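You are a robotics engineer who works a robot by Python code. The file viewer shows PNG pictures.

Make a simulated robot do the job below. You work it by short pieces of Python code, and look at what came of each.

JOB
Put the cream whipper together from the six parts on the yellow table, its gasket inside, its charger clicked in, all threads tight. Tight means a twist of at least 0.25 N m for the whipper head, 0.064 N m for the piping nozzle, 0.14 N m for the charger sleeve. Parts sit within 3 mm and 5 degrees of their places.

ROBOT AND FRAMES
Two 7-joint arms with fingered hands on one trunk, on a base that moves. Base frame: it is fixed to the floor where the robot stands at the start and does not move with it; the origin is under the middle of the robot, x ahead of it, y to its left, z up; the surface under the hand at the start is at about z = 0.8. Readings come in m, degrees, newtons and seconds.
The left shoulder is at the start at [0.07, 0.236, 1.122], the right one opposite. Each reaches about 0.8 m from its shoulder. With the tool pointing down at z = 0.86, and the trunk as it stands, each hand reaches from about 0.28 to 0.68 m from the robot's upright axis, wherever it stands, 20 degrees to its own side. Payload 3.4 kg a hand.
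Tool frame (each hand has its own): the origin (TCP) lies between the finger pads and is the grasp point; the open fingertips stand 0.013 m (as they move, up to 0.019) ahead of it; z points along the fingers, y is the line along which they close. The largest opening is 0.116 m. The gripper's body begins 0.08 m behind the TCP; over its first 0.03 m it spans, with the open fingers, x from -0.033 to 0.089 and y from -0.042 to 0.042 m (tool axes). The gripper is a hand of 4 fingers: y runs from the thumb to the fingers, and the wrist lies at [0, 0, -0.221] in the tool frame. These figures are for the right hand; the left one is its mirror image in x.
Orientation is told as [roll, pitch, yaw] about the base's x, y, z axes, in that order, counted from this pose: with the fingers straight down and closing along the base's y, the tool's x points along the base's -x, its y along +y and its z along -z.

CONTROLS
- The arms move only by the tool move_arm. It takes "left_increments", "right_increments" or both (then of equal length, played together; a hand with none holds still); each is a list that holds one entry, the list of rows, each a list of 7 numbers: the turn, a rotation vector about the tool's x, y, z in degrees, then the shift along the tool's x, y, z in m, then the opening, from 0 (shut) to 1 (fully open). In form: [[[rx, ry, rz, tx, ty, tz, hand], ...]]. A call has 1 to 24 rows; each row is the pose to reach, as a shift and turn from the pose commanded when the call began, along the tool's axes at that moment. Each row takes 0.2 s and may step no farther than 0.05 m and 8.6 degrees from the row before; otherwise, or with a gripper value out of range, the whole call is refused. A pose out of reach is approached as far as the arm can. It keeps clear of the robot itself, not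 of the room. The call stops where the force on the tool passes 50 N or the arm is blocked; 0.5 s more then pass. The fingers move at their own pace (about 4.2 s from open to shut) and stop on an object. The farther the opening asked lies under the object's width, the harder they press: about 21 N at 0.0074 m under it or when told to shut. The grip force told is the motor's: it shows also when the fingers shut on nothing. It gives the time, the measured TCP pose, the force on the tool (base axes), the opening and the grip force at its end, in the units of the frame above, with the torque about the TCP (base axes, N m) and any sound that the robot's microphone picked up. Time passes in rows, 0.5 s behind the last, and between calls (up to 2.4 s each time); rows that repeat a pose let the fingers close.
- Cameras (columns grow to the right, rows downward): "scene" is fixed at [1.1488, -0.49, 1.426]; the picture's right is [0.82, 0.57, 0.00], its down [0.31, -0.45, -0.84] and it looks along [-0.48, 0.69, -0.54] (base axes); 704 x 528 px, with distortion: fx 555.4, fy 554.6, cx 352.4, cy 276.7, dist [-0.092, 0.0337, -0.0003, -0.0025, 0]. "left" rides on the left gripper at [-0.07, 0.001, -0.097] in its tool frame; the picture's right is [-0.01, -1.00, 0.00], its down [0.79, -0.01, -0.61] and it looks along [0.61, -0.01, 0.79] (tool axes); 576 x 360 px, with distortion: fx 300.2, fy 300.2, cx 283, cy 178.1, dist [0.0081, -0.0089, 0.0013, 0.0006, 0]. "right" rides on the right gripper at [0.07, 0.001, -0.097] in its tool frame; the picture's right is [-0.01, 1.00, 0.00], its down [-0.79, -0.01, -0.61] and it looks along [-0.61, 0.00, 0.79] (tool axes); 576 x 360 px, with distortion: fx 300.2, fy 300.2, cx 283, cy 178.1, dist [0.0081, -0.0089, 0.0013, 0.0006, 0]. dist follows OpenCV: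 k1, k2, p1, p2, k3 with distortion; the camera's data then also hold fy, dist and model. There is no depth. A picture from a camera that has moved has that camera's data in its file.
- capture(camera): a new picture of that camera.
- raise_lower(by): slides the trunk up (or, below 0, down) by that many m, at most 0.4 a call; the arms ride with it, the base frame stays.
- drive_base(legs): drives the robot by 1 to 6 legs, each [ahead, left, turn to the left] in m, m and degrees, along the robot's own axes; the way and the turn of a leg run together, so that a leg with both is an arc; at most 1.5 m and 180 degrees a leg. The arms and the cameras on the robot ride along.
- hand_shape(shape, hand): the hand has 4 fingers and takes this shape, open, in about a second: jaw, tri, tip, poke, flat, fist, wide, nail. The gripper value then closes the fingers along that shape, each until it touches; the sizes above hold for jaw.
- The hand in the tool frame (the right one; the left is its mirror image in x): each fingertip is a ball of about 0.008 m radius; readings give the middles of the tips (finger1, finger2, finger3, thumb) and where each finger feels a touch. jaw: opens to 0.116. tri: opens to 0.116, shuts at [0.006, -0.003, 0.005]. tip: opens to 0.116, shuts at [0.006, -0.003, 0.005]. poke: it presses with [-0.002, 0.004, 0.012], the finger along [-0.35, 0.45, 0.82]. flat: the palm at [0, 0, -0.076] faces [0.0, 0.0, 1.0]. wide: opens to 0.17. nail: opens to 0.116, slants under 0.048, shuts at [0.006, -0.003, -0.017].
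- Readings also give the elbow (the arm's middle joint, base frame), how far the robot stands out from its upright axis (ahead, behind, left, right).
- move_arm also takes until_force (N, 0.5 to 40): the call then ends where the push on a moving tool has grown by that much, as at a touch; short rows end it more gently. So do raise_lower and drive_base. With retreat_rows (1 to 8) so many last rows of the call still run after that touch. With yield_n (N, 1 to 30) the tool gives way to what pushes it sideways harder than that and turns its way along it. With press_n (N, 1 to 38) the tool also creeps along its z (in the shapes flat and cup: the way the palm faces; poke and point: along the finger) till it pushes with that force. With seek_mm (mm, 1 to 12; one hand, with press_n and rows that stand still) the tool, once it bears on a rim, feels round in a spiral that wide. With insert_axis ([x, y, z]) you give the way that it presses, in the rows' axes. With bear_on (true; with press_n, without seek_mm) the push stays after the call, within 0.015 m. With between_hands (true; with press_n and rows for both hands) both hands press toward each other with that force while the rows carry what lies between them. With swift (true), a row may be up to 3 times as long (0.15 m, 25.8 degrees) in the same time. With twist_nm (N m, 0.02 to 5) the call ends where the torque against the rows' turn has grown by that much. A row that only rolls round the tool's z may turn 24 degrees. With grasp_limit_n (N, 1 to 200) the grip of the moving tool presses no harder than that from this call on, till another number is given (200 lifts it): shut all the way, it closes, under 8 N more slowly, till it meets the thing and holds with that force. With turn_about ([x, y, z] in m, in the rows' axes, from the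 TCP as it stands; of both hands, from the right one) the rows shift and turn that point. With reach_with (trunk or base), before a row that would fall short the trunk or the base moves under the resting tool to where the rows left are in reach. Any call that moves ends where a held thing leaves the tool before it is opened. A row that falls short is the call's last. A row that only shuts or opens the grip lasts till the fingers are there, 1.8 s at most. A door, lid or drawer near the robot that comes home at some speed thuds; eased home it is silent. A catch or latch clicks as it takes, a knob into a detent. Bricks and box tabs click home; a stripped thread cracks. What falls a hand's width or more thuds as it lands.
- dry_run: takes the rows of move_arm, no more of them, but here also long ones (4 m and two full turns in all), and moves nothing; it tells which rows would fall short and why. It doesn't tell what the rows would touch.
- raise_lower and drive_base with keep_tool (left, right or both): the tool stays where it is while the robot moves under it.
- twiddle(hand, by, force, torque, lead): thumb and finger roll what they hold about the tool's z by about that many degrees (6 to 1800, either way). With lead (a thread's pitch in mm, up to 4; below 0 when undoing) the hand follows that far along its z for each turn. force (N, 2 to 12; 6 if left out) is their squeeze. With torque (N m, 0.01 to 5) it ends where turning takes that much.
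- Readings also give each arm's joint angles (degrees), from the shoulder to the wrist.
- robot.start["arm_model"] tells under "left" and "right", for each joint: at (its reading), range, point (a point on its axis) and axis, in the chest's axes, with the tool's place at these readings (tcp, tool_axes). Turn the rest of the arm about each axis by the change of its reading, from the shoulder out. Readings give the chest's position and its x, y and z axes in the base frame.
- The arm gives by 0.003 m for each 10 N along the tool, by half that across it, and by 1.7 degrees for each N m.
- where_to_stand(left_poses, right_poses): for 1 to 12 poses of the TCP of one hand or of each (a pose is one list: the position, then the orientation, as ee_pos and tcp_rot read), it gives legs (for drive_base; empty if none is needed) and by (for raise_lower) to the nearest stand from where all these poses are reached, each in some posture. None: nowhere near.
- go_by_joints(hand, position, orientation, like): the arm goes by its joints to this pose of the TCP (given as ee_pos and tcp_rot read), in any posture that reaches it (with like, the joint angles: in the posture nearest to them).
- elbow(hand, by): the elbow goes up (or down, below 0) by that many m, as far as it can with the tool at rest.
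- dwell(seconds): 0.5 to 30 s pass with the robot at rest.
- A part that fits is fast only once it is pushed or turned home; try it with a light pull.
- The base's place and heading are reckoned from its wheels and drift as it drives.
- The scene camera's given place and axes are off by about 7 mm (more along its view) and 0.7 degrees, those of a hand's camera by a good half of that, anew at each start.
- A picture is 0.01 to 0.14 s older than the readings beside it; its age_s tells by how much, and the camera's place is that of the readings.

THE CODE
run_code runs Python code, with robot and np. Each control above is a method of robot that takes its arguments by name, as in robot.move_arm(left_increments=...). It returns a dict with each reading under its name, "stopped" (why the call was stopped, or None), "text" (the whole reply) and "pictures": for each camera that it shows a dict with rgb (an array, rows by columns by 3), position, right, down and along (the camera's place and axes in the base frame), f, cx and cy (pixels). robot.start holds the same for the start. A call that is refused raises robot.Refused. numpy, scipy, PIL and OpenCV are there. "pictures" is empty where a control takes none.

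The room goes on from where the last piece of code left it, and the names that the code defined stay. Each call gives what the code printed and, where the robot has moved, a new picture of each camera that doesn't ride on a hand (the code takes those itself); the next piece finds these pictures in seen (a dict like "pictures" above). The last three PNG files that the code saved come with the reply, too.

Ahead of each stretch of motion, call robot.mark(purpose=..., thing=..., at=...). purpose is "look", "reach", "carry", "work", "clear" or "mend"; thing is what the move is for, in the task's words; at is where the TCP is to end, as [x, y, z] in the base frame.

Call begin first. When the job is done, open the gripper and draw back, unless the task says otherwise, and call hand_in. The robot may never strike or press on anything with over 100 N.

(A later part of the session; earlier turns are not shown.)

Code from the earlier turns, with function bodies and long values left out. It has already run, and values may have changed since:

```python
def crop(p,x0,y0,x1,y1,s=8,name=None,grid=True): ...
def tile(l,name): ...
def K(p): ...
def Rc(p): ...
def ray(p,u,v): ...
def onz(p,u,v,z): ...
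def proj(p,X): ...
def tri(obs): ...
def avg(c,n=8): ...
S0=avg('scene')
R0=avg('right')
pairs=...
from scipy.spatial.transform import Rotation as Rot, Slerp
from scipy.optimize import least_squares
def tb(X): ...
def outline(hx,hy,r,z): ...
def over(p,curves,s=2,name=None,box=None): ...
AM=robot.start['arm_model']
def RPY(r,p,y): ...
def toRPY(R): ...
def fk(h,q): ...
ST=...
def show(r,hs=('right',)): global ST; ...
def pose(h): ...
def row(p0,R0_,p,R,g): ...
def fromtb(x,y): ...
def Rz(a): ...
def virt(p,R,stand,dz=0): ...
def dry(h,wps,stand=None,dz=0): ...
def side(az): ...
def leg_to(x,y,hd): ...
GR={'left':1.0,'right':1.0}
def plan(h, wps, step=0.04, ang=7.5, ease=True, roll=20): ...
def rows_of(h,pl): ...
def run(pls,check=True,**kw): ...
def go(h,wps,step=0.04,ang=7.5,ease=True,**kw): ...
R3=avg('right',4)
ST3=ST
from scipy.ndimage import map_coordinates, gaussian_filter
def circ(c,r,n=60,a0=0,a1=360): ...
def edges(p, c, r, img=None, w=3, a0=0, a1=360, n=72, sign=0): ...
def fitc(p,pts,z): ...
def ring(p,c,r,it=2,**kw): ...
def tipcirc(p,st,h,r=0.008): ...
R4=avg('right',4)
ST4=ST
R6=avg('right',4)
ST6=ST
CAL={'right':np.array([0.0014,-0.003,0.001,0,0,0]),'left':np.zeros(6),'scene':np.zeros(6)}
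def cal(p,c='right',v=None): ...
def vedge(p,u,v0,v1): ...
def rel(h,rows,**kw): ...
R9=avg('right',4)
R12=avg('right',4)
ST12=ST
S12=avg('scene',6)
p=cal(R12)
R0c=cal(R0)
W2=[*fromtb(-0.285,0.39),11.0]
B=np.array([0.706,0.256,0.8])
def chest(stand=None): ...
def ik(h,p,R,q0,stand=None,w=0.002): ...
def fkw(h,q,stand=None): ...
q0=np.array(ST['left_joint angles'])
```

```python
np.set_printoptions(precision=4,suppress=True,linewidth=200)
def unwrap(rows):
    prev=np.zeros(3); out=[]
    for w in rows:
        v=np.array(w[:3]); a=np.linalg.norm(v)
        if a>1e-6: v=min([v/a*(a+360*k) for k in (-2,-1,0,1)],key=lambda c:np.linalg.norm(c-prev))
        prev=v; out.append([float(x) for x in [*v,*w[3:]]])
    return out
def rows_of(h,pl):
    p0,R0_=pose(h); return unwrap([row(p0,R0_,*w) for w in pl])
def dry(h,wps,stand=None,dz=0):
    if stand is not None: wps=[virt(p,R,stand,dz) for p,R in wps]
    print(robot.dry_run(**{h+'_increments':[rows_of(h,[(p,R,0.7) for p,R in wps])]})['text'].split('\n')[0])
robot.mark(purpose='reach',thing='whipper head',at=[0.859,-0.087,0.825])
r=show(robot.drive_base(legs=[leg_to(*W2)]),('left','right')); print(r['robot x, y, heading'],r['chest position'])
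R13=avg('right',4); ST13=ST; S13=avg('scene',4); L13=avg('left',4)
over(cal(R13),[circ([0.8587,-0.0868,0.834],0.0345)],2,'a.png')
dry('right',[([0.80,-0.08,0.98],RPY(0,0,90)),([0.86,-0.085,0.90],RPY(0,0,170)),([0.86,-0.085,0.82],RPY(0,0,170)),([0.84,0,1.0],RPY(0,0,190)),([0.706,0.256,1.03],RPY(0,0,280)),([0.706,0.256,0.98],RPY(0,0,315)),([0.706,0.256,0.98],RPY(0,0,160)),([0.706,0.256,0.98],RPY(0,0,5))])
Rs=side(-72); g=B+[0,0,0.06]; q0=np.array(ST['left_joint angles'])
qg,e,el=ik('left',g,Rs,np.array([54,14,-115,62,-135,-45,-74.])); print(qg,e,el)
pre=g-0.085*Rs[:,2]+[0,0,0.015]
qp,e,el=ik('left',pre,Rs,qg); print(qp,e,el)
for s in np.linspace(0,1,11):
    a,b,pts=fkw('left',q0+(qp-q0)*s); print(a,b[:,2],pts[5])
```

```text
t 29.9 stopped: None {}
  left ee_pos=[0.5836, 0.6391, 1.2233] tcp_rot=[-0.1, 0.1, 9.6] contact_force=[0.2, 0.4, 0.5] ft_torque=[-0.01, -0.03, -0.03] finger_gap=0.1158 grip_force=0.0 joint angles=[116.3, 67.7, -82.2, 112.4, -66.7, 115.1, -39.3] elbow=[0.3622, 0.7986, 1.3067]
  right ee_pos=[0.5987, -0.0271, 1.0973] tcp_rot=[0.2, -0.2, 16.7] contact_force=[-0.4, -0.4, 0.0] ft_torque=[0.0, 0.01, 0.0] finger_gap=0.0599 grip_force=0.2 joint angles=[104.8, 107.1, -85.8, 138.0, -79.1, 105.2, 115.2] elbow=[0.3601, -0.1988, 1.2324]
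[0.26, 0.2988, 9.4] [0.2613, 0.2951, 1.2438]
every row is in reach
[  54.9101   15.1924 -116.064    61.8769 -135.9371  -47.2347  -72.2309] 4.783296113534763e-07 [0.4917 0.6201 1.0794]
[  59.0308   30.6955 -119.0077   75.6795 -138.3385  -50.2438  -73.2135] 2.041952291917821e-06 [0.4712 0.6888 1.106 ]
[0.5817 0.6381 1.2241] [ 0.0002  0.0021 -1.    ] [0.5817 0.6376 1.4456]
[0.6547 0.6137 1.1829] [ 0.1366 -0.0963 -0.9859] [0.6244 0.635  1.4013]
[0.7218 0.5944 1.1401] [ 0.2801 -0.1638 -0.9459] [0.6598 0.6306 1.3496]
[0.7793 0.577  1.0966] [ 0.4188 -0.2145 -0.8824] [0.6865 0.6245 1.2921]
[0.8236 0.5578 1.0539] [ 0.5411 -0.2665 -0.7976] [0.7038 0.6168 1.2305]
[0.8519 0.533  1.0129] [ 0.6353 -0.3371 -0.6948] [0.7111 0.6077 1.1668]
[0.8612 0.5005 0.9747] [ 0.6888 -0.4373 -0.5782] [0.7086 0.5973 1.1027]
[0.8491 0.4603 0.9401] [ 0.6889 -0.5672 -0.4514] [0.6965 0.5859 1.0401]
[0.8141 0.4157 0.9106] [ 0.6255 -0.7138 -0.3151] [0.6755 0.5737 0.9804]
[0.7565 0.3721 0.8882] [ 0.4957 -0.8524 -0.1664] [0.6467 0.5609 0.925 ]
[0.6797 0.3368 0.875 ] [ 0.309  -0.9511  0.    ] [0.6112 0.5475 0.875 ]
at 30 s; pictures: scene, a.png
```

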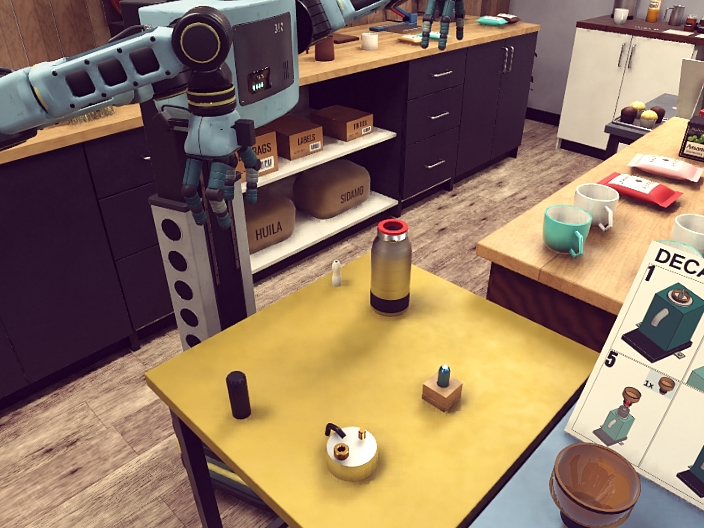

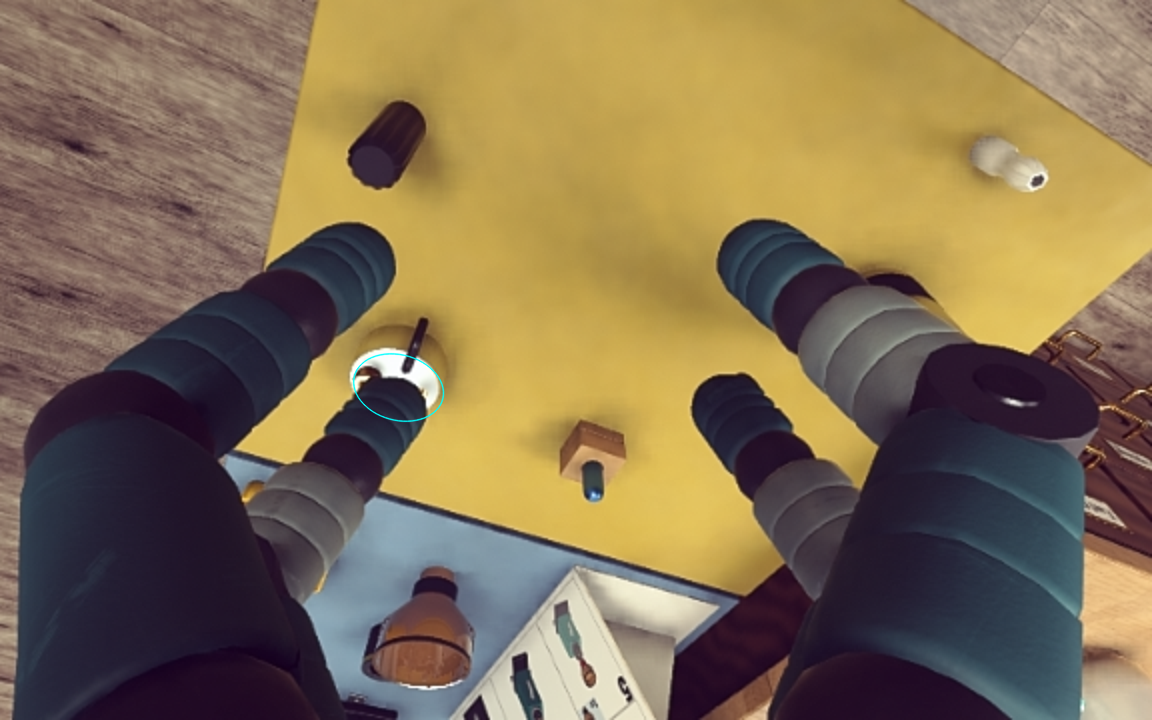

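```python
def sim(h,pl,every=2):
    q=np.array(ST[h+'_joint angles'])
    for i,(p,R,g_) in enumerate(pl):
        q,e,el=ik(h,np.array(p),R,q,w=0.01)
        if i%every==0 or i==len(pl)-1: print(i,np.round(p,3),'wr',(p-0.221*R[:,2]).round(3),q.round(0),round(e,3),el.round(3))
def dr(pls): return robot.dry_run(**{h+'_increments':[rows_of(h,v)] for h,v in pls.items()})['text'].split('\n')[0]
cands={'straight':[(pre,Rs,0.92)],
 'a':[([0.63,0.52,1.10],RPY(0,-20,-35),1),(pre,Rs,0.92)],
 'b':[([0.66,0.47,1.02],RPY(0,-45,-45),1),(pre,Rs,0.92)]}
for k,w in cands.items():
    pl=plan('left',w,ang=6.5); print(k,len(pl),dr({'left':pl[-24:]})); sim('left',pl,3)
```

```text
straight 19 left hand would fall short: row 18, 19 (row 18: joint 7 at its end (1 is at the shoulder); short by 0.028 m and 7.0 degrees; another posture of the arm reaches the last pose; with reach_with the robot looks for a place from which the rows are in reach)
0 [0.587 0.63  1.213] wr [0.577 0.636 1.433] [115.  69. -82. 115. -67. 111. -41.] 0.0 [0.356 0.798 1.301]
3 [0.602 0.58  1.155] wr [0.546 0.624 1.364] [108.  78. -84. 130. -73.  87. -48.] 0.0 [0.321 0.809 1.274]
6 [0.618 0.53  1.097] wr [0.527 0.616 1.279] [ 98.  85. -91. 140. -85.  60. -58.] 0.0 [0.295 0.812 1.253]
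9 [0.634 0.48  1.04 ] wr [0.523 0.608 1.181] [  86.   83. -101.  140. -100.   31.  -69.] 0.0 [0.303 0.812 1.236]
12 [0.65  0.43  0.982] wr [0.538 0.595 1.075] [  65.   71.  -99.  128.  -84.    6. -109.] 0.002 [0.346 0.802 1.193]
15 [0.666 0.379 0.924] wr [0.571 0.574 0.966] [   9.   43.  -43.  105.  -58.   31. -172.] 0.0 [0.311 0.718 1.038]
18 [0.68  0.337 0.875] wr [0.611 0.547 0.875] [  -0.   10.  -19.   88.  -90.   62. -172.] 0.237 [0.309 0.58  0.974]
a 21 left hand would fall short: row 20, 21 (row 20: joint 7 at its end (1 is at the shoulder); short by 0.025 m and 8.0 degrees; another posture of the arm reaches the last pose; with reach_with the robot looks for a place from which the rows are in reach)
0 [0.587 0.63  1.215] wr [0.582 0.632 1.436] [115.  68. -82. 114. -68. 112. -42.] 0.0 [0.362 0.796 1.304]
3 [0.607 0.584 1.168] wr [0.574 0.598 1.386] [110.  68. -83. 124. -73.  98. -53.] 0.0 [0.364 0.798 1.291]
6 [0.624 0.538 1.12 ] wr [0.569 0.572 1.331] [103.  68. -86. 130. -82.  83. -64.] 0.0 [0.371 0.798 1.277]
9 [0.639 0.492 1.069] wr [0.56  0.571 1.26 ] [ 93.  71. -90. 135. -93.  61. -73.] 0.0 [0.362 0.803 1.252]
12 [0.652 0.447 1.016] wr [0.558 0.58  1.166] [  80.   71.  -97.  133. -102.   33.  -84.] 0.0 [0.357 0.803 1.223]
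15 [0.665 0.403 0.961] wr [0.569 0.578 1.056] [  53.   63.  -87.  120.  -74.   13. -134.] 0.001 [0.369 0.786 1.158]
18 [0.675 0.359 0.905] wr [0.594 0.562 0.938] [  -3.   13.  -16.   96.  -89.   61. -172.] 0.028 [0.292 0.593 0.975]
20 [0.68  0.337 0.875] wr [0.611 0.547 0.875] [  -0.   10.  -19.   88.  -90.   62. -172.] 0.237 [0.309 0.58  0.974]
b 20 every row is in reach
0 [0.589 0.631 1.213] wr [0.581 0.634 1.434] [115.  69. -82. 114. -68. 111. -41.] 0.0 [0.359 0.797 1.303]
3 [0.615 0.585 1.156] wr [0.564 0.611 1.369] [108.  73. -84. 127. -76.  91. -51.] 0.0 [0.345 0.804 1.282]
6 [0.638 0.539 1.1  ] wr [0.552 0.596 1.296] [ 99.  76. -89. 135. -89.  69. -61.] 0.0 [0.336 0.808 1.262]
9 [0.654 0.492 1.045] wr [0.548 0.585 1.215] [  89.   75.  -96.  137. -105.   47.  -71.] 0.0 [0.341 0.807 1.241]
12 [0.666 0.444 0.991] wr [0.554 0.584 1.121] [  77.   70. -103.  130. -115.   20.  -82.] 0.0 [0.361 0.801 1.213]
15 [0.674 0.395 0.937] wr [0.574 0.578 1.011] [  81.   53. -126.  112. -121.  -17.  -82.] 0.0 [0.43  0.769 1.201]
18 [0.679 0.346 0.885] wr [0.605 0.554 0.896] [  66.   33. -126.   83. -130.  -47.  -78.] 0.0 [0.479 0.701 1.132]
19 [0.68  0.337 0.875] wr [0.611 0.547 0.875] [  63.   28. -126.   76. -131.  -53.  -77.] 0.0 [0.483 0.683 1.116]
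at 30 s; pictures: scene
```

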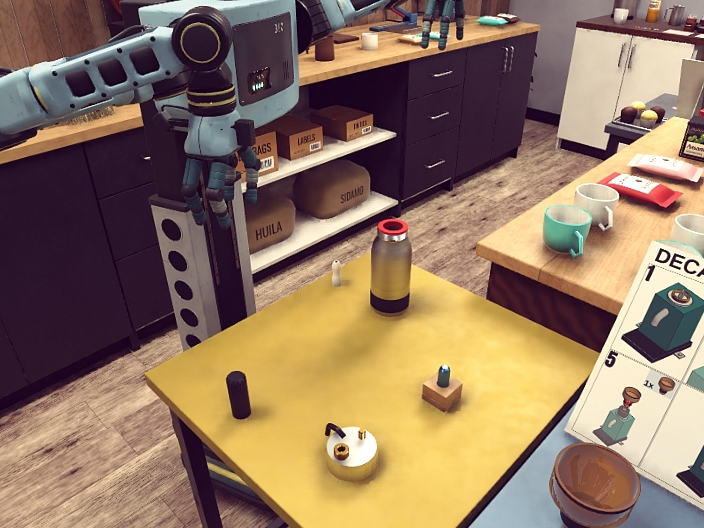

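```python
plL=plan('left',[([0.668,0.47,1.02],RPY(0,-47,-44),1),(pre,Rs,0.92)],ang=6.2)
plR=plan('right',[([0.75,-0.06,1.02],RPY(0,0,92),0.68),([0.857,-0.087,0.90],RPY(0,0,168),0.8)])
print(len(plL),len(plR))
robot.mark(purpose='reach',thing='whipper head and bottle',at=[0.859,-0.087,0.825])
r=run({'left':plL,'right':plR})
R14=avg('right',4); ST14=ST; S14=avg('scene',4); L14=avg('left',4)
over(cal(R14),[circ([0.8587,-0.0868,0.834],0.0345)],2,'a.png')
over(L14,[circ([*B[:2],0.8],0.0365),circ([*B[:2],0.835],0.0365)]+tipcirc(L14,ST,'left'),2,'b.png')
```

```text
21 22
t 35.4 stopped: None {"left joints allow a turn about the tool's z of": [110.0, -250.0], "right joints allow a turn about the tool's z of": [240.0, -100.0]}
  left ee_pos=[0.6791, 0.3387, 0.8751] tcp_rot=[82.4, -89.9, -154.2] contact_force=[0.1, -0.4, 0.1] ft_torque=[0.0, 0.03, 0.0] finger_gap=0.1068 grip_force=0.0 joint angles=[64.4, 28.4, -128.0, 77.1, -128.6, -53.2, -78.8] elbow=[0.4869, 0.6847, 1.1193]
  right ee_pos=[0.8573, -0.0861, 0.8992] tcp_rot=[0.2, 0.1, 167.9] contact_force=[0.3, -0.2, 0.8] ft_torque=[-0.01, -0.04, 0.01] finger_gap=0.0937 grip_force=0.1 joint angles=[80.4, 58.9, -99.1, 60.9, -86.2, 72.2, -66.5] elbow=[0.5652, -0.1175, 1.2108]
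at 35 s; pictures: scene, a.png, b.png
```

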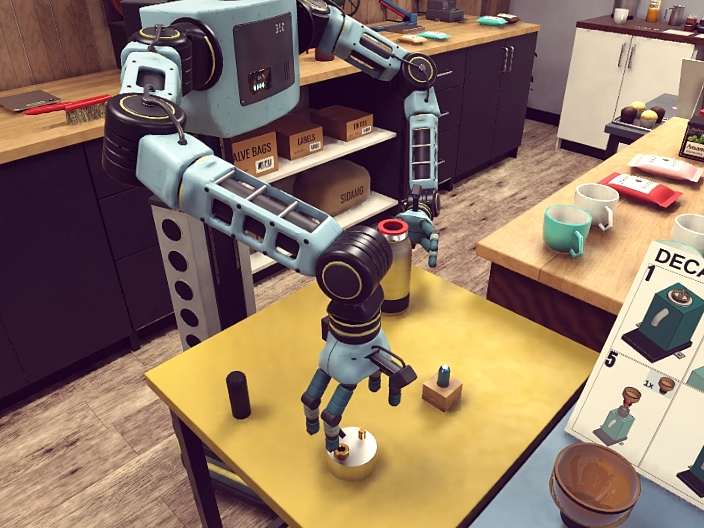

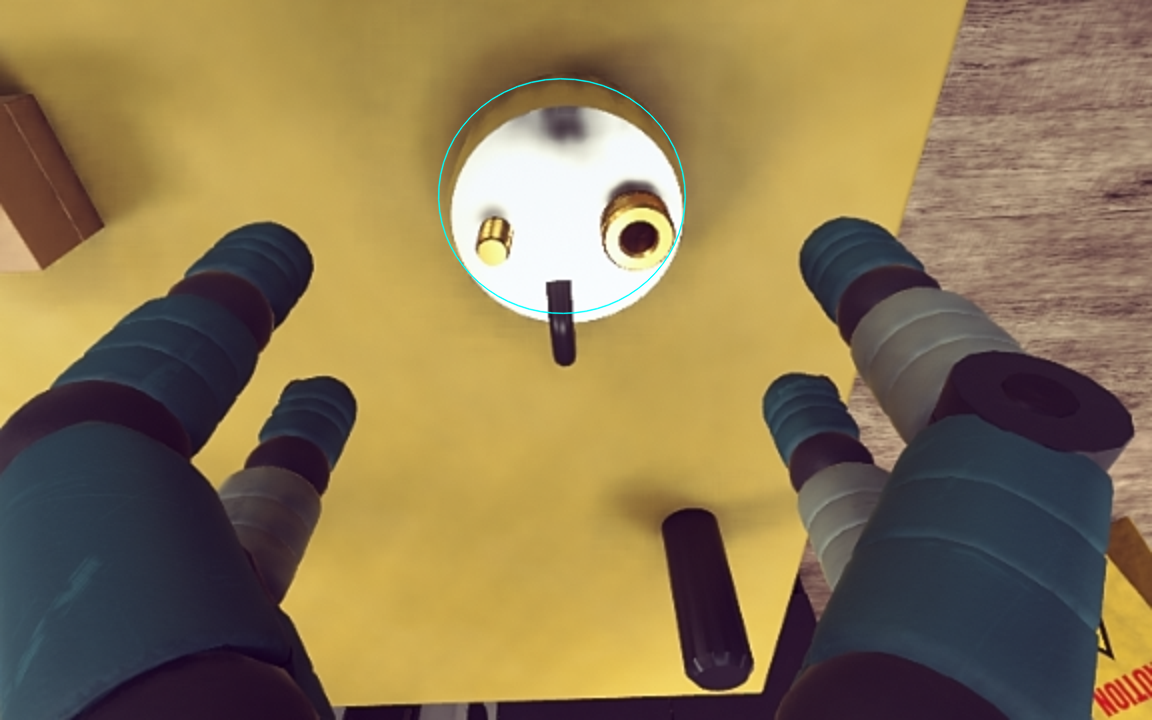

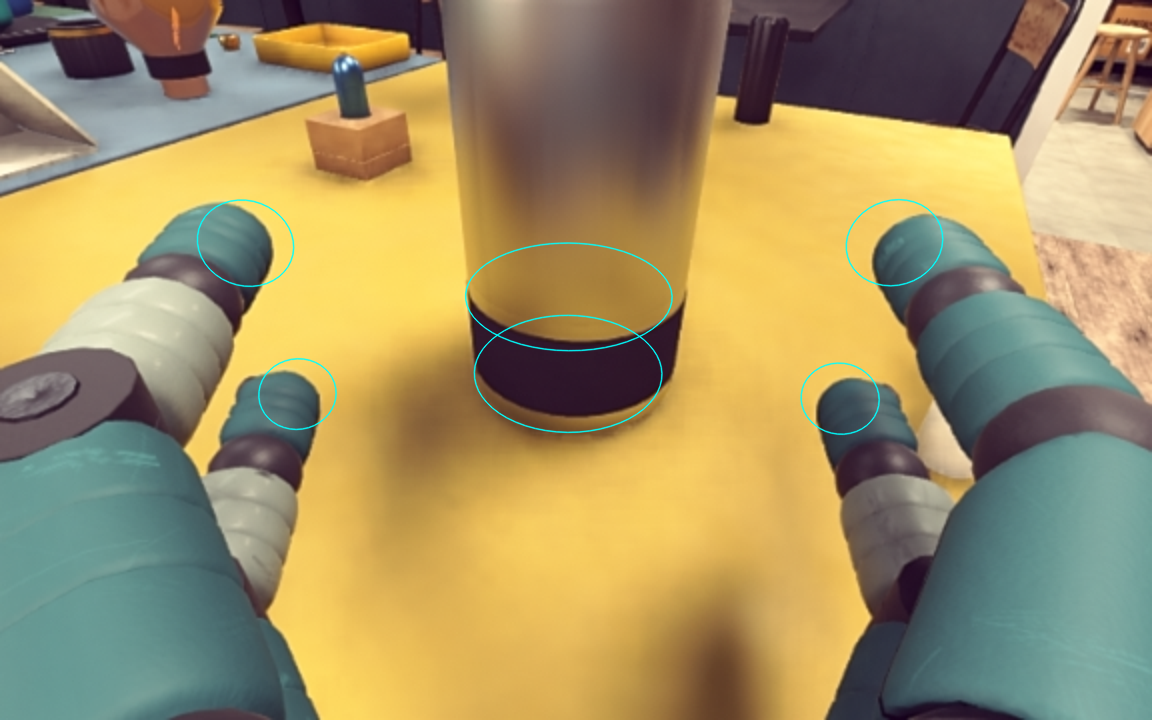

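```python
def tipobs(p,st,h,v):
    # edge points of each fingertip's outline (its leading, inner quarter)
    q=cal(p,v=v); R=RPY(*st[h+'_tcp_rot']); out=[]; I=p['rgb'][...,0].astype(float)
    T=np.array(st[h+'_fingertips']); T[:,0]=np.sign(T[:,0])*0.019; T[:,1]=np.sign(T[:,1])*np.abs(T[:,1]).mean(); T[:,2]=T[:,2].mean()
    for t in T:
        c=np.array(st[h+'_ee_pos'])+R@t; uv=proj(q,c)[0]; sg=1 if uv[0]<283 else -1
        for a in np.radians(np.linspace(-10,100,12)):
            d=np.array([sg*np.cos(a),-np.sin(a)]); s=np.arange(8,34,0.1)
            f=lambda e:map_coordinates(I,[uv[1]+(s+e)*d[1],uv[0]+(s+e)*d[0]],order=1)
            g_=gaussian_filter(f(1)-f(-1),4); i=g_.argmax()
            if g_[i]>45 and 0<i<len(s)-1: out.append((p,c,uv+s[i]*d))
    return out
def tipres(v,obs,r=0.008):
    res=[]; cache={}
    for p,c,uv in obs:
        if id(p) not in cache: cache[id(p)]=cal(p,v=v)
        o,d=ray(cache[id(p)],*uv); res.append(np.linalg.norm(np.cross(c-o,d))-r)
    return np.array(res)
CAL['left']=np.array([0,-0.003,0.007,0,0,0])
TO={}
for h,pics in {'right':[(R3,ST3),(R4,ST4),(R6,ST6),(R12,ST12),(R14,ST14)],'left':[(L14,ST14)]}.items():
    obs=sum([tipobs(p,st,h,CAL[h]) for p,st in pics],[]); TO[h]=obs
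    s=least_squares(lambda x:np.r_[tipres(x[:6],obs,x[6])/0.001,x[:3]/0.005,x[3:6]/0.007,(x[6]-0.008)/0.0005],np.r_[CAL[h],0.008],loss='soft_l1',x_scale=0.001)
    print(h,len(obs),s.x,np.std(s.fun[:-7])); CAL[h]=s.x[:6]
p=cal(L14,'left'); f,e=ring(p,onz(p,289,143,0.832),0.037,a0=108-70,a1=108+70,w=6,sign=-1,it=3)
for z in (0.825,0.83,0.835): print(z,fitc(p,e,z))
def hedge(p,v,u0,u1,ch=None):
    I=p['rgb'][v,u0:u1].astype(float); g=np.linalg.norm(np.diff(I,axis=0),axis=1); i=g.argmax(); a=max(i-2,0); w=g[a:i+3]; return u0+0.5+np.sum(w*np.arange(a,a+len(w)))/w.sum()
for v in (45,60,160,170):
    u1=hedge(p,v,218,245);u2=hedge(p,v,332,364); az=[np.arctan2(*ray(p,u,v)[1][1::-1]) for u in (u1,u2)]; m=np.mean(az); D=np.linalg.norm(B[:2]-p['position'][:2])
    print(v,u1,u2,p['position'][:2]+D*np.array([np.cos(m),np.sin(m)]),D*np.sin(abs(az[0]-az[1])/2))
p=cal(R14); f,eh=ring(p,onz(p,283.5,107,0.834),0.0325,img=R14['rgb'][...,2],sign=-1,w=4,it=3)
for z in (0.828,0.831,0.834): print(z,fitc(p,eh,z))
f0,eh0=ring(cal(R0),onz(cal(R0),278.7,199.5,0.834),0.0325,img=R0['rgb'][...,2],sign=-1,w=2,it=3); print(f0)
print('sleeve',tri([(cal(R13),186,82.5),(p,360.5,335.5),(cal(L14,'left'),384,9)]))
print('lever',tri([(cal(R13),203,184),(p,279,142)]))
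tile([crop(R14,215,25,355,190,6),crop(R13,165,40,235,215,6)],'a.png')
```

```text
right 198 [ 0.0008 -0.0041 -0.0011 -0.0092  0.0032  0.0011  0.0075] 0.9838650748210704
left 48 [-0.0007 -0.0034  0.0077 -0.0034  0.0026 -0.0067  0.0075] 0.2446006548644516
0.825 [0.712  0.2277 0.0424 0.0001]
0.83 [0.7095 0.236  0.0406 0.0001]
0.835 [0.7069 0.2443 0.0388 0.0001]
45 224.11802371837447 358.5609387018419 [0.7034 0.2552] 0.03639728721400378
60 225.28314806019065 350.45077631986635 [0.705  0.2557] 0.03496533871460386
160 234.75179186151067 340.38447931832656 [0.7037 0.2553] 0.03665299739463447
170 235.73160860393358 338.65921857524864 [0.7038 0.2553] 0.036611661309966986
0.828 [ 0.8503 -0.0866  0.0347  0.0001]
0.831 [ 0.8517 -0.0869  0.0341  0.0001]
0.834 [ 0.8531 -0.0872  0.0335  0.0001]
[ 0.8652 -0.0871  0.0346  0.0004]
sleeve (array([ 0.6681, -0.1115,  0.8755]), [array([ 0.9, -0.4]), array([-0.5, -4.8]), array([ 1.2, -2.7])])
lever (array([ 0.8372, -0.0813,  0.8384]), [array([0.1, 0. ]), array([ 0.3, -0. ])])
at 35 s; pictures: a.png
```

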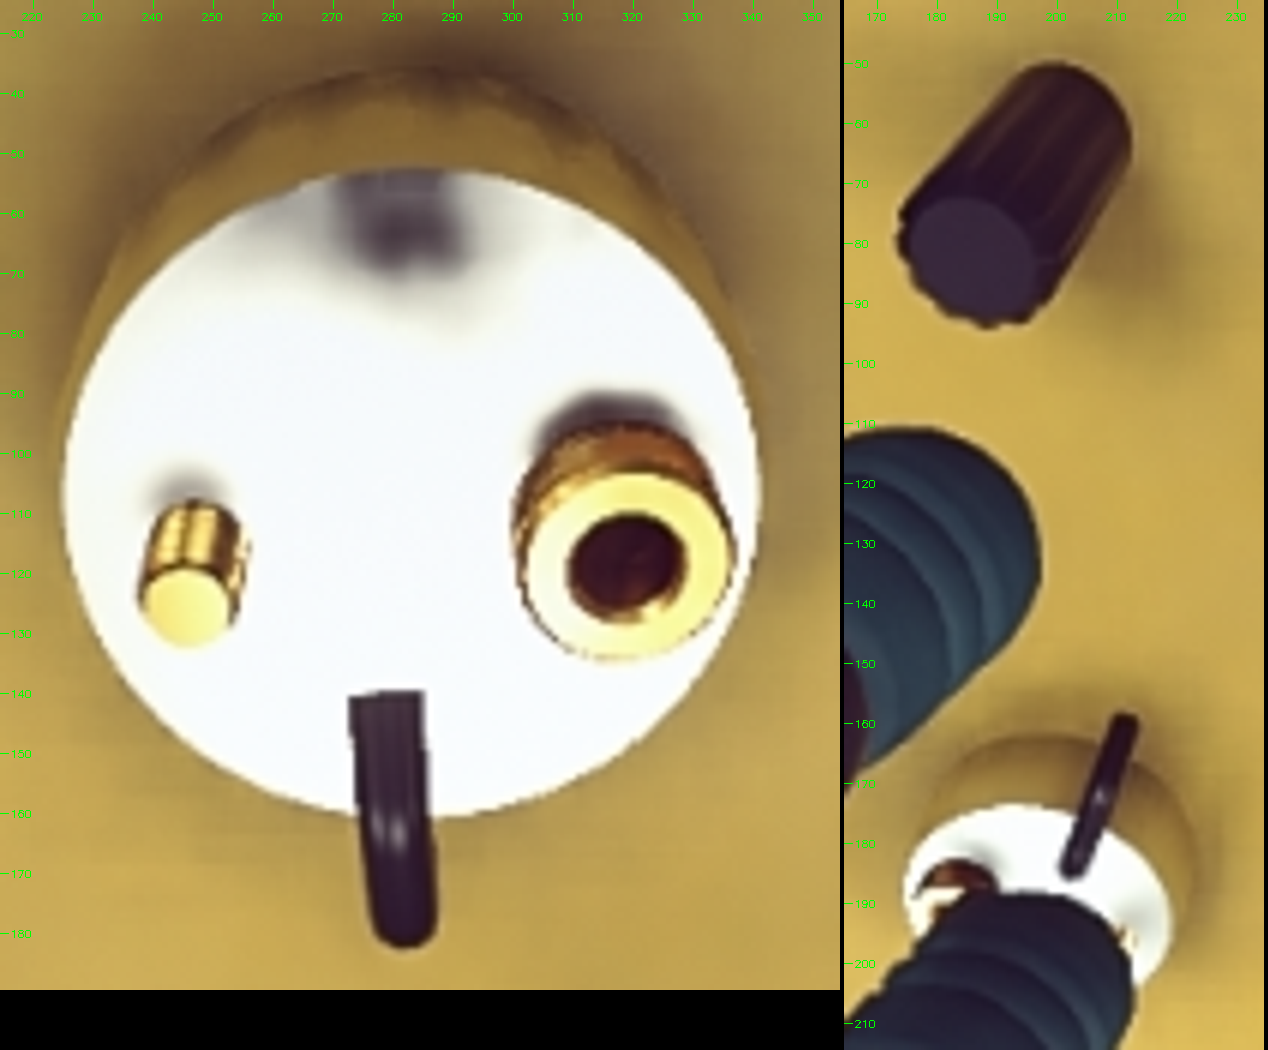

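```python
B=np.array([0.7038,0.2553,0.8]); gl=B+[0,0,0.06]-0.003*Rs[:,2]; Rh=RPY(0,0,168)
plL=plan('left',[(gl-0.04*Rs[:,2]+[0,0,0.003],Rs,0.86),(gl,Rs,0.76)],step=0.02)
plR=plan('right',[([0.8535,-0.087,0.86],Rh,0.72),([0.8535,-0.087,0.824],Rh,0.64)],step=0.02)
r=run({'left':plL,'right':plR})
R15=avg('right',4); ST15=ST; S15=avg('scene',4); L15=avg('left',4)
over(cal(R15),[circ([0.8535,-0.087,0.833],0.034)],2,'a.png')
over(cal(L15,'left'),[circ([*B[:2],0.8],0.0365),circ([*B[:2],0.84],0.0365)],2,'b.png')
p=cal(L15,'left'); f,e2=ring(p,[*B[:2],0.838],0.0366,a0=108-70,a1=108+70,w=8,sign=-1,it=3)
for z in (0.83,0.835,0.84): print(z,fitc(cal(L14,'left'),e,z),fitc(p,e2,z))
p=cal(R15); f,eh2=ring(p,[0.8535,-0.087,0.833],0.034,img=R15['rgb'][...,2],sign=-1,w=7,it=3)
for z in (0.828,0.831,0.834): print(z,fitc(cal(R14),eh,z),fitc(p,eh2,z))
```

```text
t 37.1 stopped: None {"left joints allow a turn about the tool's z of": [110.0, -250.0], "right joints allow a turn about the tool's z of": [240.0, -100.0]}
  left ee_pos=[0.7033, 0.2584, 0.8589] tcp_rot=[105.8, -89.9, -177.8] contact_force=[-0.2, -0.5, 0.7] ft_torque=[-0.07, -0.01, 0.01] finger_gap=0.0871 grip_force=0.1 joint angles=[58.9, 13.9, -123.8, 63.5, -126.4, -49.8, -77.1] elbow=[0.5007, 0.6191, 1.0893]
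  right ee_pos=[0.8551, -0.0889, 0.8239] tcp_rot=[-0.1, -0.3, 168.0] contact_force=[-0.3, -0.2, 0.0] ft_torque=[-0.02, -0.01, 0.0] finger_gap=0.074 grip_force=0.0 joint angles=[70.6, 52.0, -98.7, 49.5, -83.1, 64.1, -71.7] elbow=[0.5742, -0.0903, 1.1777]
0.83 [0.7095 0.236  0.0406 0.0001] [0.7059 0.2418 0.0406 0.0002]
0.835 [0.7069 0.2443 0.0388 0.0001] [0.7044 0.2471 0.0385 0.0002]
0.84 [0.7044 0.2526 0.0371 0.0001] [0.7029 0.2524 0.0364 0.0002]
0.828 [ 0.8503 -0.0866  0.0347  0.0001] [ 0.8518 -0.0871  0.0352  0.0005]
0.831 [ 0.8517 -0.0869  0.0341  0.0001] [ 0.8542 -0.0877  0.0341  0.0005]
0.834 [ 0.8531 -0.0872  0.0335  0.0001] [ 0.8567 -0.0883  0.0329  0.0005]
at 37 s; pictures: scene, a.png, b.png
```

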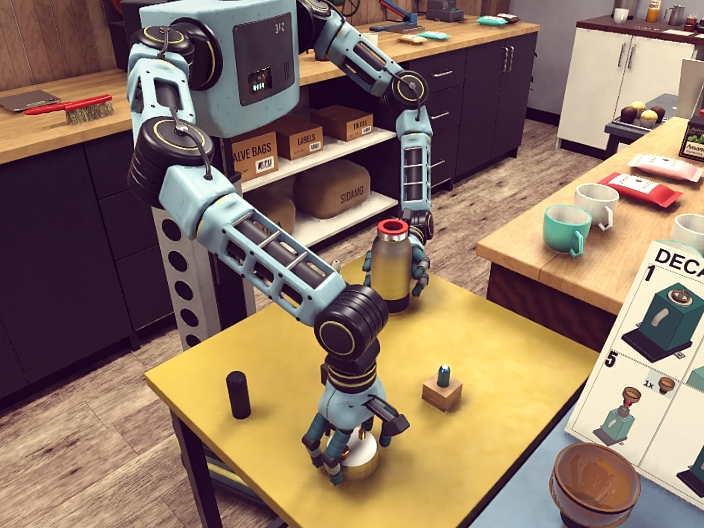

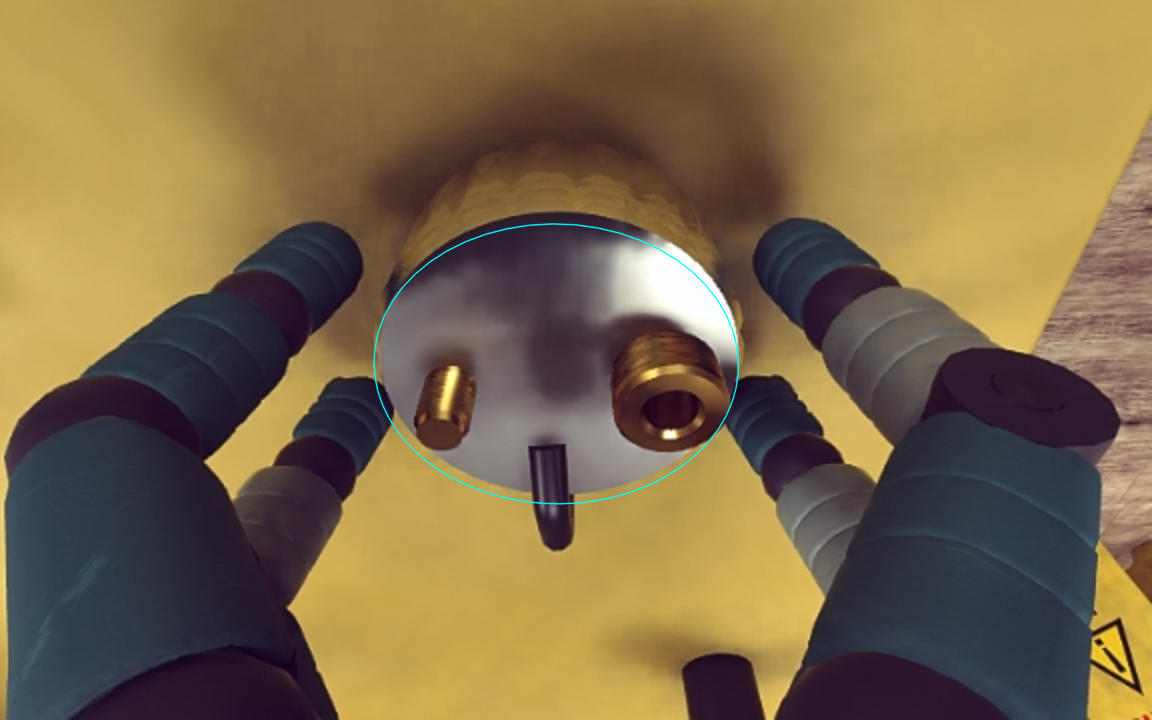

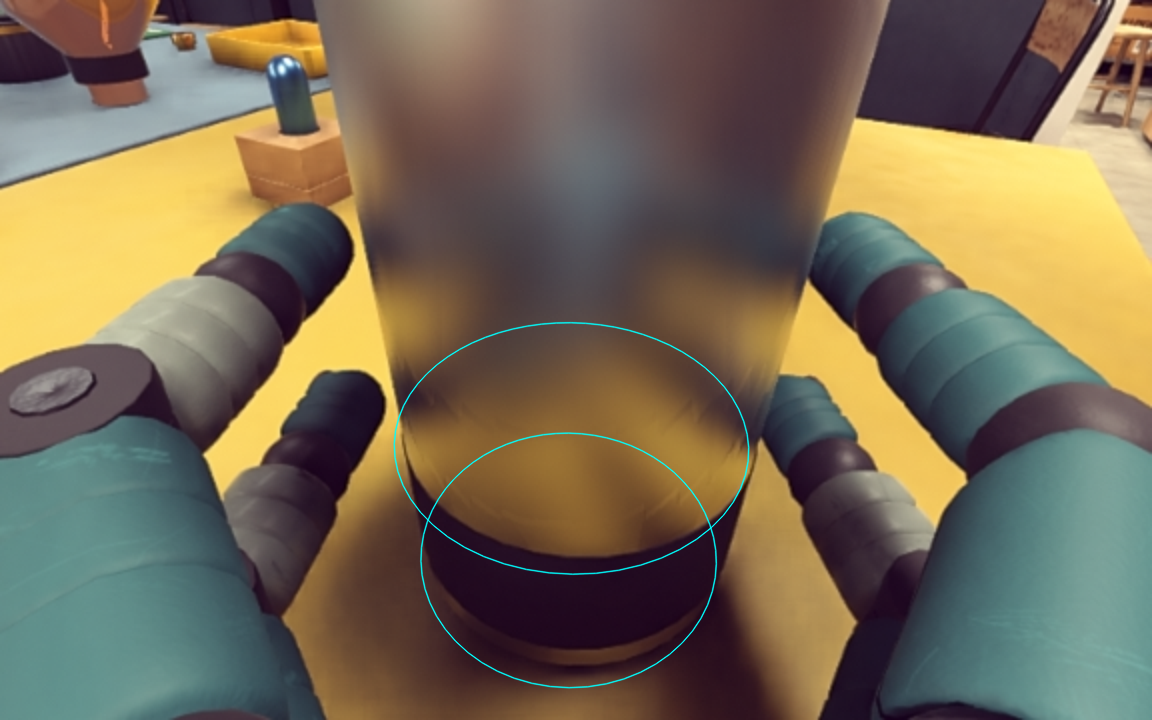

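```python
Lr=[[0,0,0,0,-0.002,0.003,0.76]]+[[0,0,0,0,-0.002,0.003,0.0]]*5
Rr=[[0,0,0,-0.0005,0.0005,0.001,0.64]]+[[0,0,0,-0.0005,0.0005,0.001,0.0]]*5
r=show(robot.move_arm(left_increments=[Lr],right_increments=[Rr],grasp_limit_n=18),('left','right')); GR['left']=GR['right']=0
print(r['left_fingertips'],r['right_fingertips'])
R16=avg('right',4); ST16=ST; S16=avg('scene',4); L16=avg('left',4)
over(cal(R16),[],2,'a.png'); over(L16,[],2,'b.png')
```

```text
t 40.3 stopped: None {'left_mean force': [-0.64, -0.94, -0.28], 'left_touch': [[-0.0186, 0.0372, 0.004], [0.0189, 0.0365, 0.0039], [0.0182, -0.0374, 0.0027], [-0.0184, -0.0366, 0.0029]], 'right_mean force': [0.5, -0.08, -0.03], 'right_touch': [[0.0159, 0.0312, 0.005], [-0.0162, 0.0321, 0.0048], [-0.0163, -0.0321, 0.0042], [0.017, -0.0313, 0.0041]], "left joints allow a turn about the tool's z of": [110.0, -250.0], "right joints allow a turn about the tool's z of": [240.0, -100.0]}
  left ee_pos=[0.7017, 0.2556, 0.8588] tcp_rot=[85.8, -89.8, -157.8] contact_force=[-0.5, -0.4, 0.3] ft_torque=[0.01, -0.01, 0.02] finger_gap=0.0665 grip_force=17.5 joint angles=[58.8, 13.8, -123.6, 63.9, -126.2, -49.4, -77.6] elbow=[0.5032, 0.6187, 1.0917]
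  right ee_pos=[0.8531, -0.0877, 0.8223] tcp_rot=[-0.1, -0.3, 168.0] contact_force=[-0.3, 0.3, -0.6] ft_torque=[-0.03, -0.05, 0.01] finger_gap=0.0554 grip_force=17.7 joint angles=[70.5, 52.2, -98.7, 49.8, -83.2, 64.0, -71.5] elbow=[0.5737, -0.0923, 1.1773]
[[-0.0185, 0.0419, 0.0046], [0.018, 0.0418, 0.0054], [0.0189, -0.0408, 0.0052], [-0.0186, -0.0412, 0.0035]] [[0.0188, 0.0363, 0.0043], [-0.019, 0.0368, 0.0052], [-0.019, -0.036, 0.0038], [0.0186, -0.0353, 0.0038]]
at 40 s; pictures: scene, a.png, b.png
```

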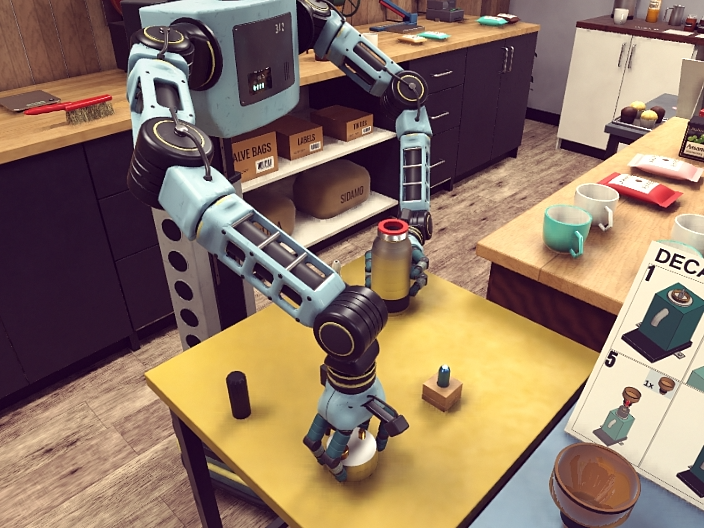

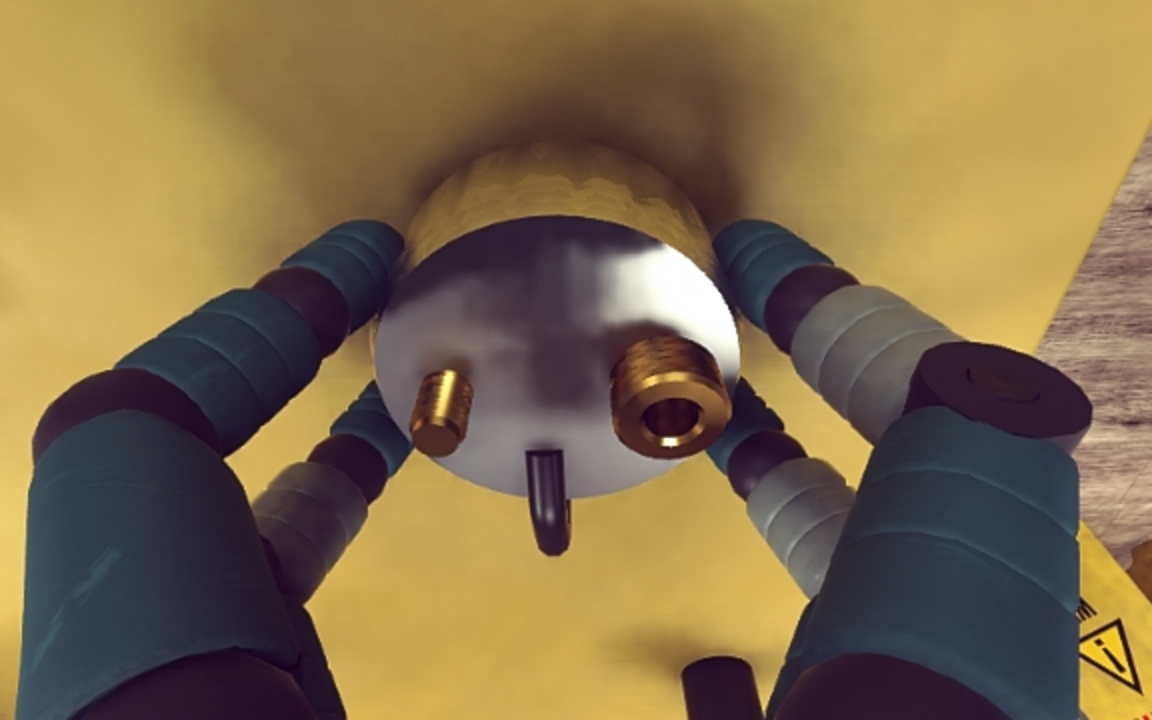

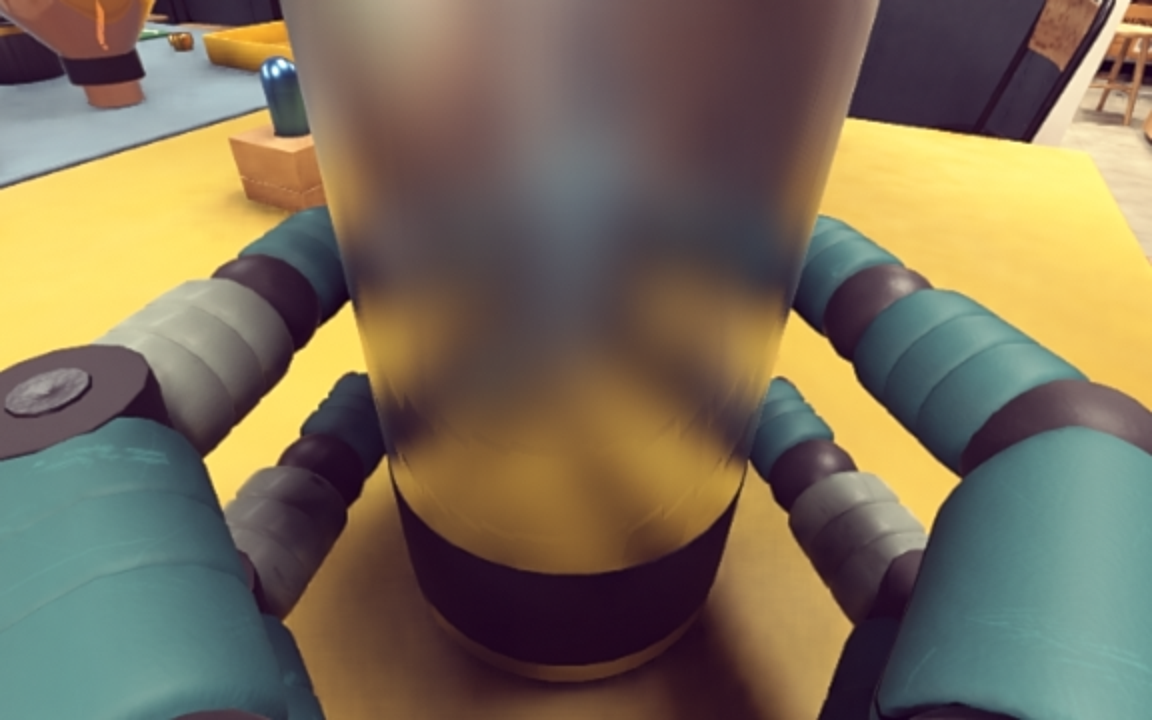

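```python
robot.mark(purpose='carry',thing='whipper head',at=[0.703,0.252,0.985])
r=go('right',[([0.848,-0.078,0.89],RPY(0,0,180),0),([0.79,0.06,1.02],RPY(0,0,240),0),([0.714,0.236,1.05],RPY(0,0,303),0)],step=0.035)
R17=avg('right',4); ST17=ST; S17=avg('scene',4); print(r['left_ee_pos'],r['left_contact_force'],r['chest position'])
over(cal(R17),[circ([0.703,0.252,0.9725],0.0268)],2,'a.png'); over(S17,[],7,'b.png',(345,145,455,265))
```

```text
t 45.7 stopped: None {'left_touch': [[-0.019, 0.0375, 0.0044], [0.0188, 0.0371, 0.0038], [0.0189, -0.0352, 0.0028], [-0.0193, -0.0356, 0.0029]], 'right_touch': [[0.0156, 0.0314, 0.0047], [-0.016, 0.0323, 0.0041], [-0.0156, -0.032, 0.0044], [0.0172, -0.0311, 0.0045]], "right joints allow a turn about the tool's z of": [310.0, -30.0]}
  right ee_pos=[0.7132, 0.2361, 1.0473] tcp_rot=[0.2, -0.2, -57.0] contact_force=[0.4, 0.2, -2.4] ft_torque=[-0.01, -0.02, 0.01] finger_gap=0.0554 grip_force=17.8 joint angles=[97.2, 43.0, -93.4, 110.3, -85.0, 89.7, -136.4] elbow=[0.6102, -0.0516, 1.2679]
[0.7018, 0.256, 0.8588] [-0.2, -0.9, -1.0] [0.2621, 0.2958, 1.2448]
at 46 s; pictures: scene, a.png, b.png
```

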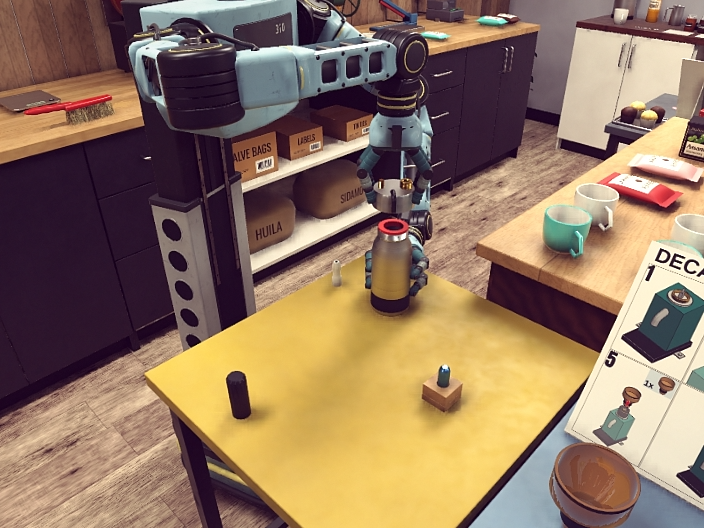

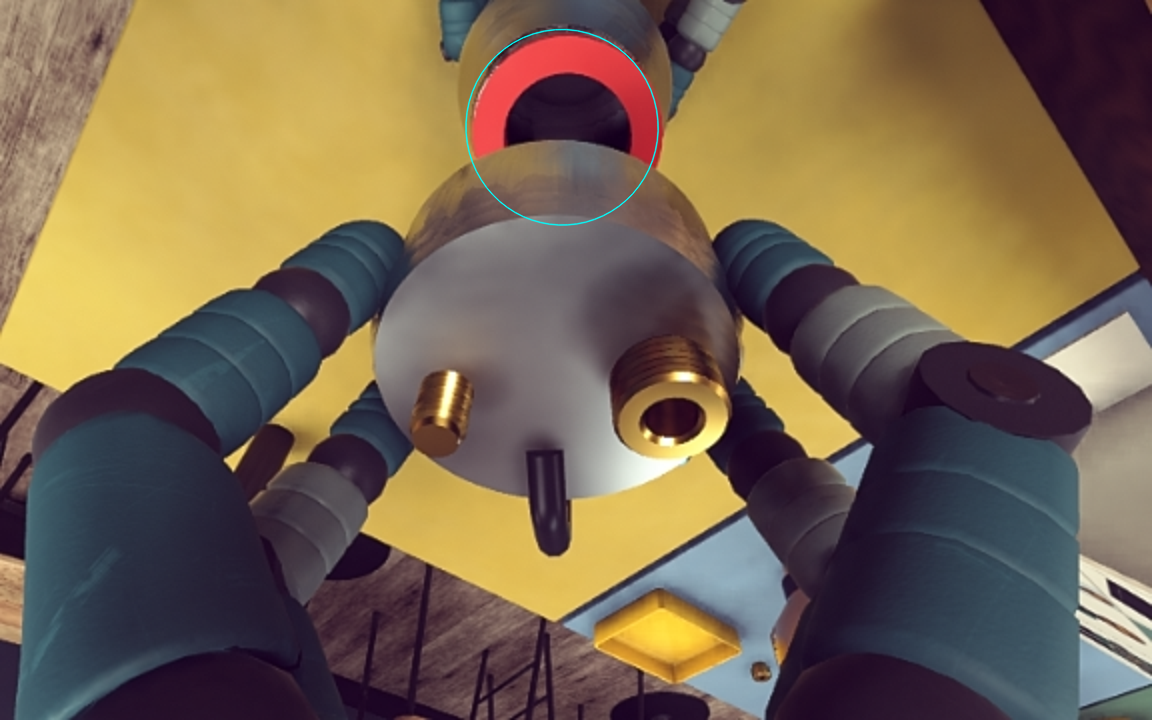

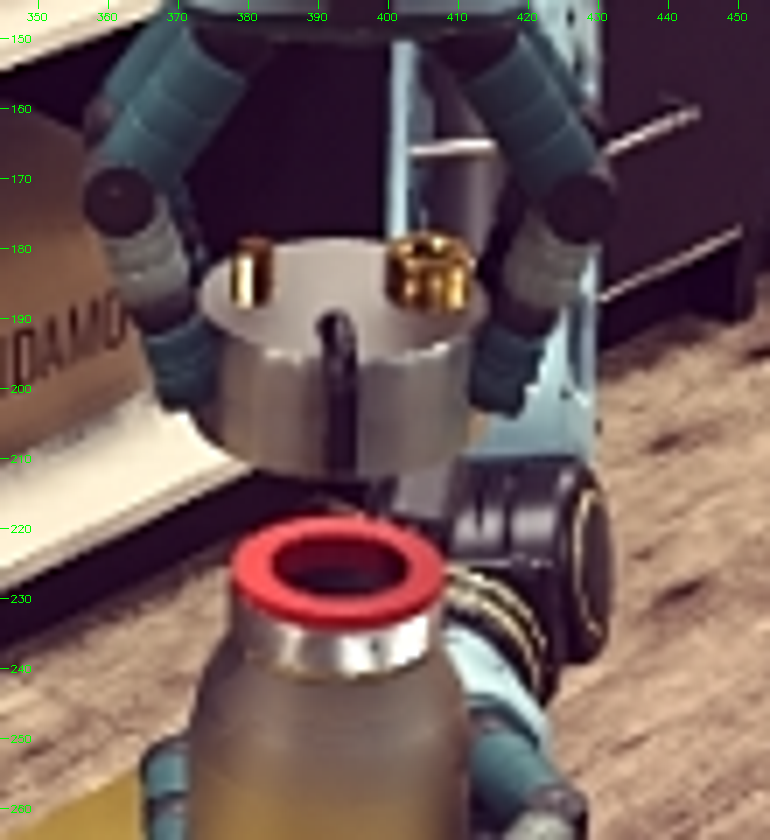

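```python
tile([crop(R3,0,25,115,110,5),crop(R9,20,70,105,145,5),crop(R12,52,57,125,125,5)],'a.png')
tile([crop(R13,270,203,322,258,7),crop(R14,0,40,60,145,5),crop(L14,145,18,215,98,6),crop(L15,110,18,180,108,5)],'b.png')
tile([crop(R9,495,3,520,28,7),crop(R12,460,0,485,25,7),crop(R12,195,228,220,253,7),crop(R14,370,334,395,359,7),crop(R17,267,298,292,323,7),crop(R17,555,125,576,150,7),crop(R6,366,281,391,306,7),crop(R3,351,176,376,201,7)],'c.png')
```

```text
at 46 s; pictures: a.png, b.png, c.png
```

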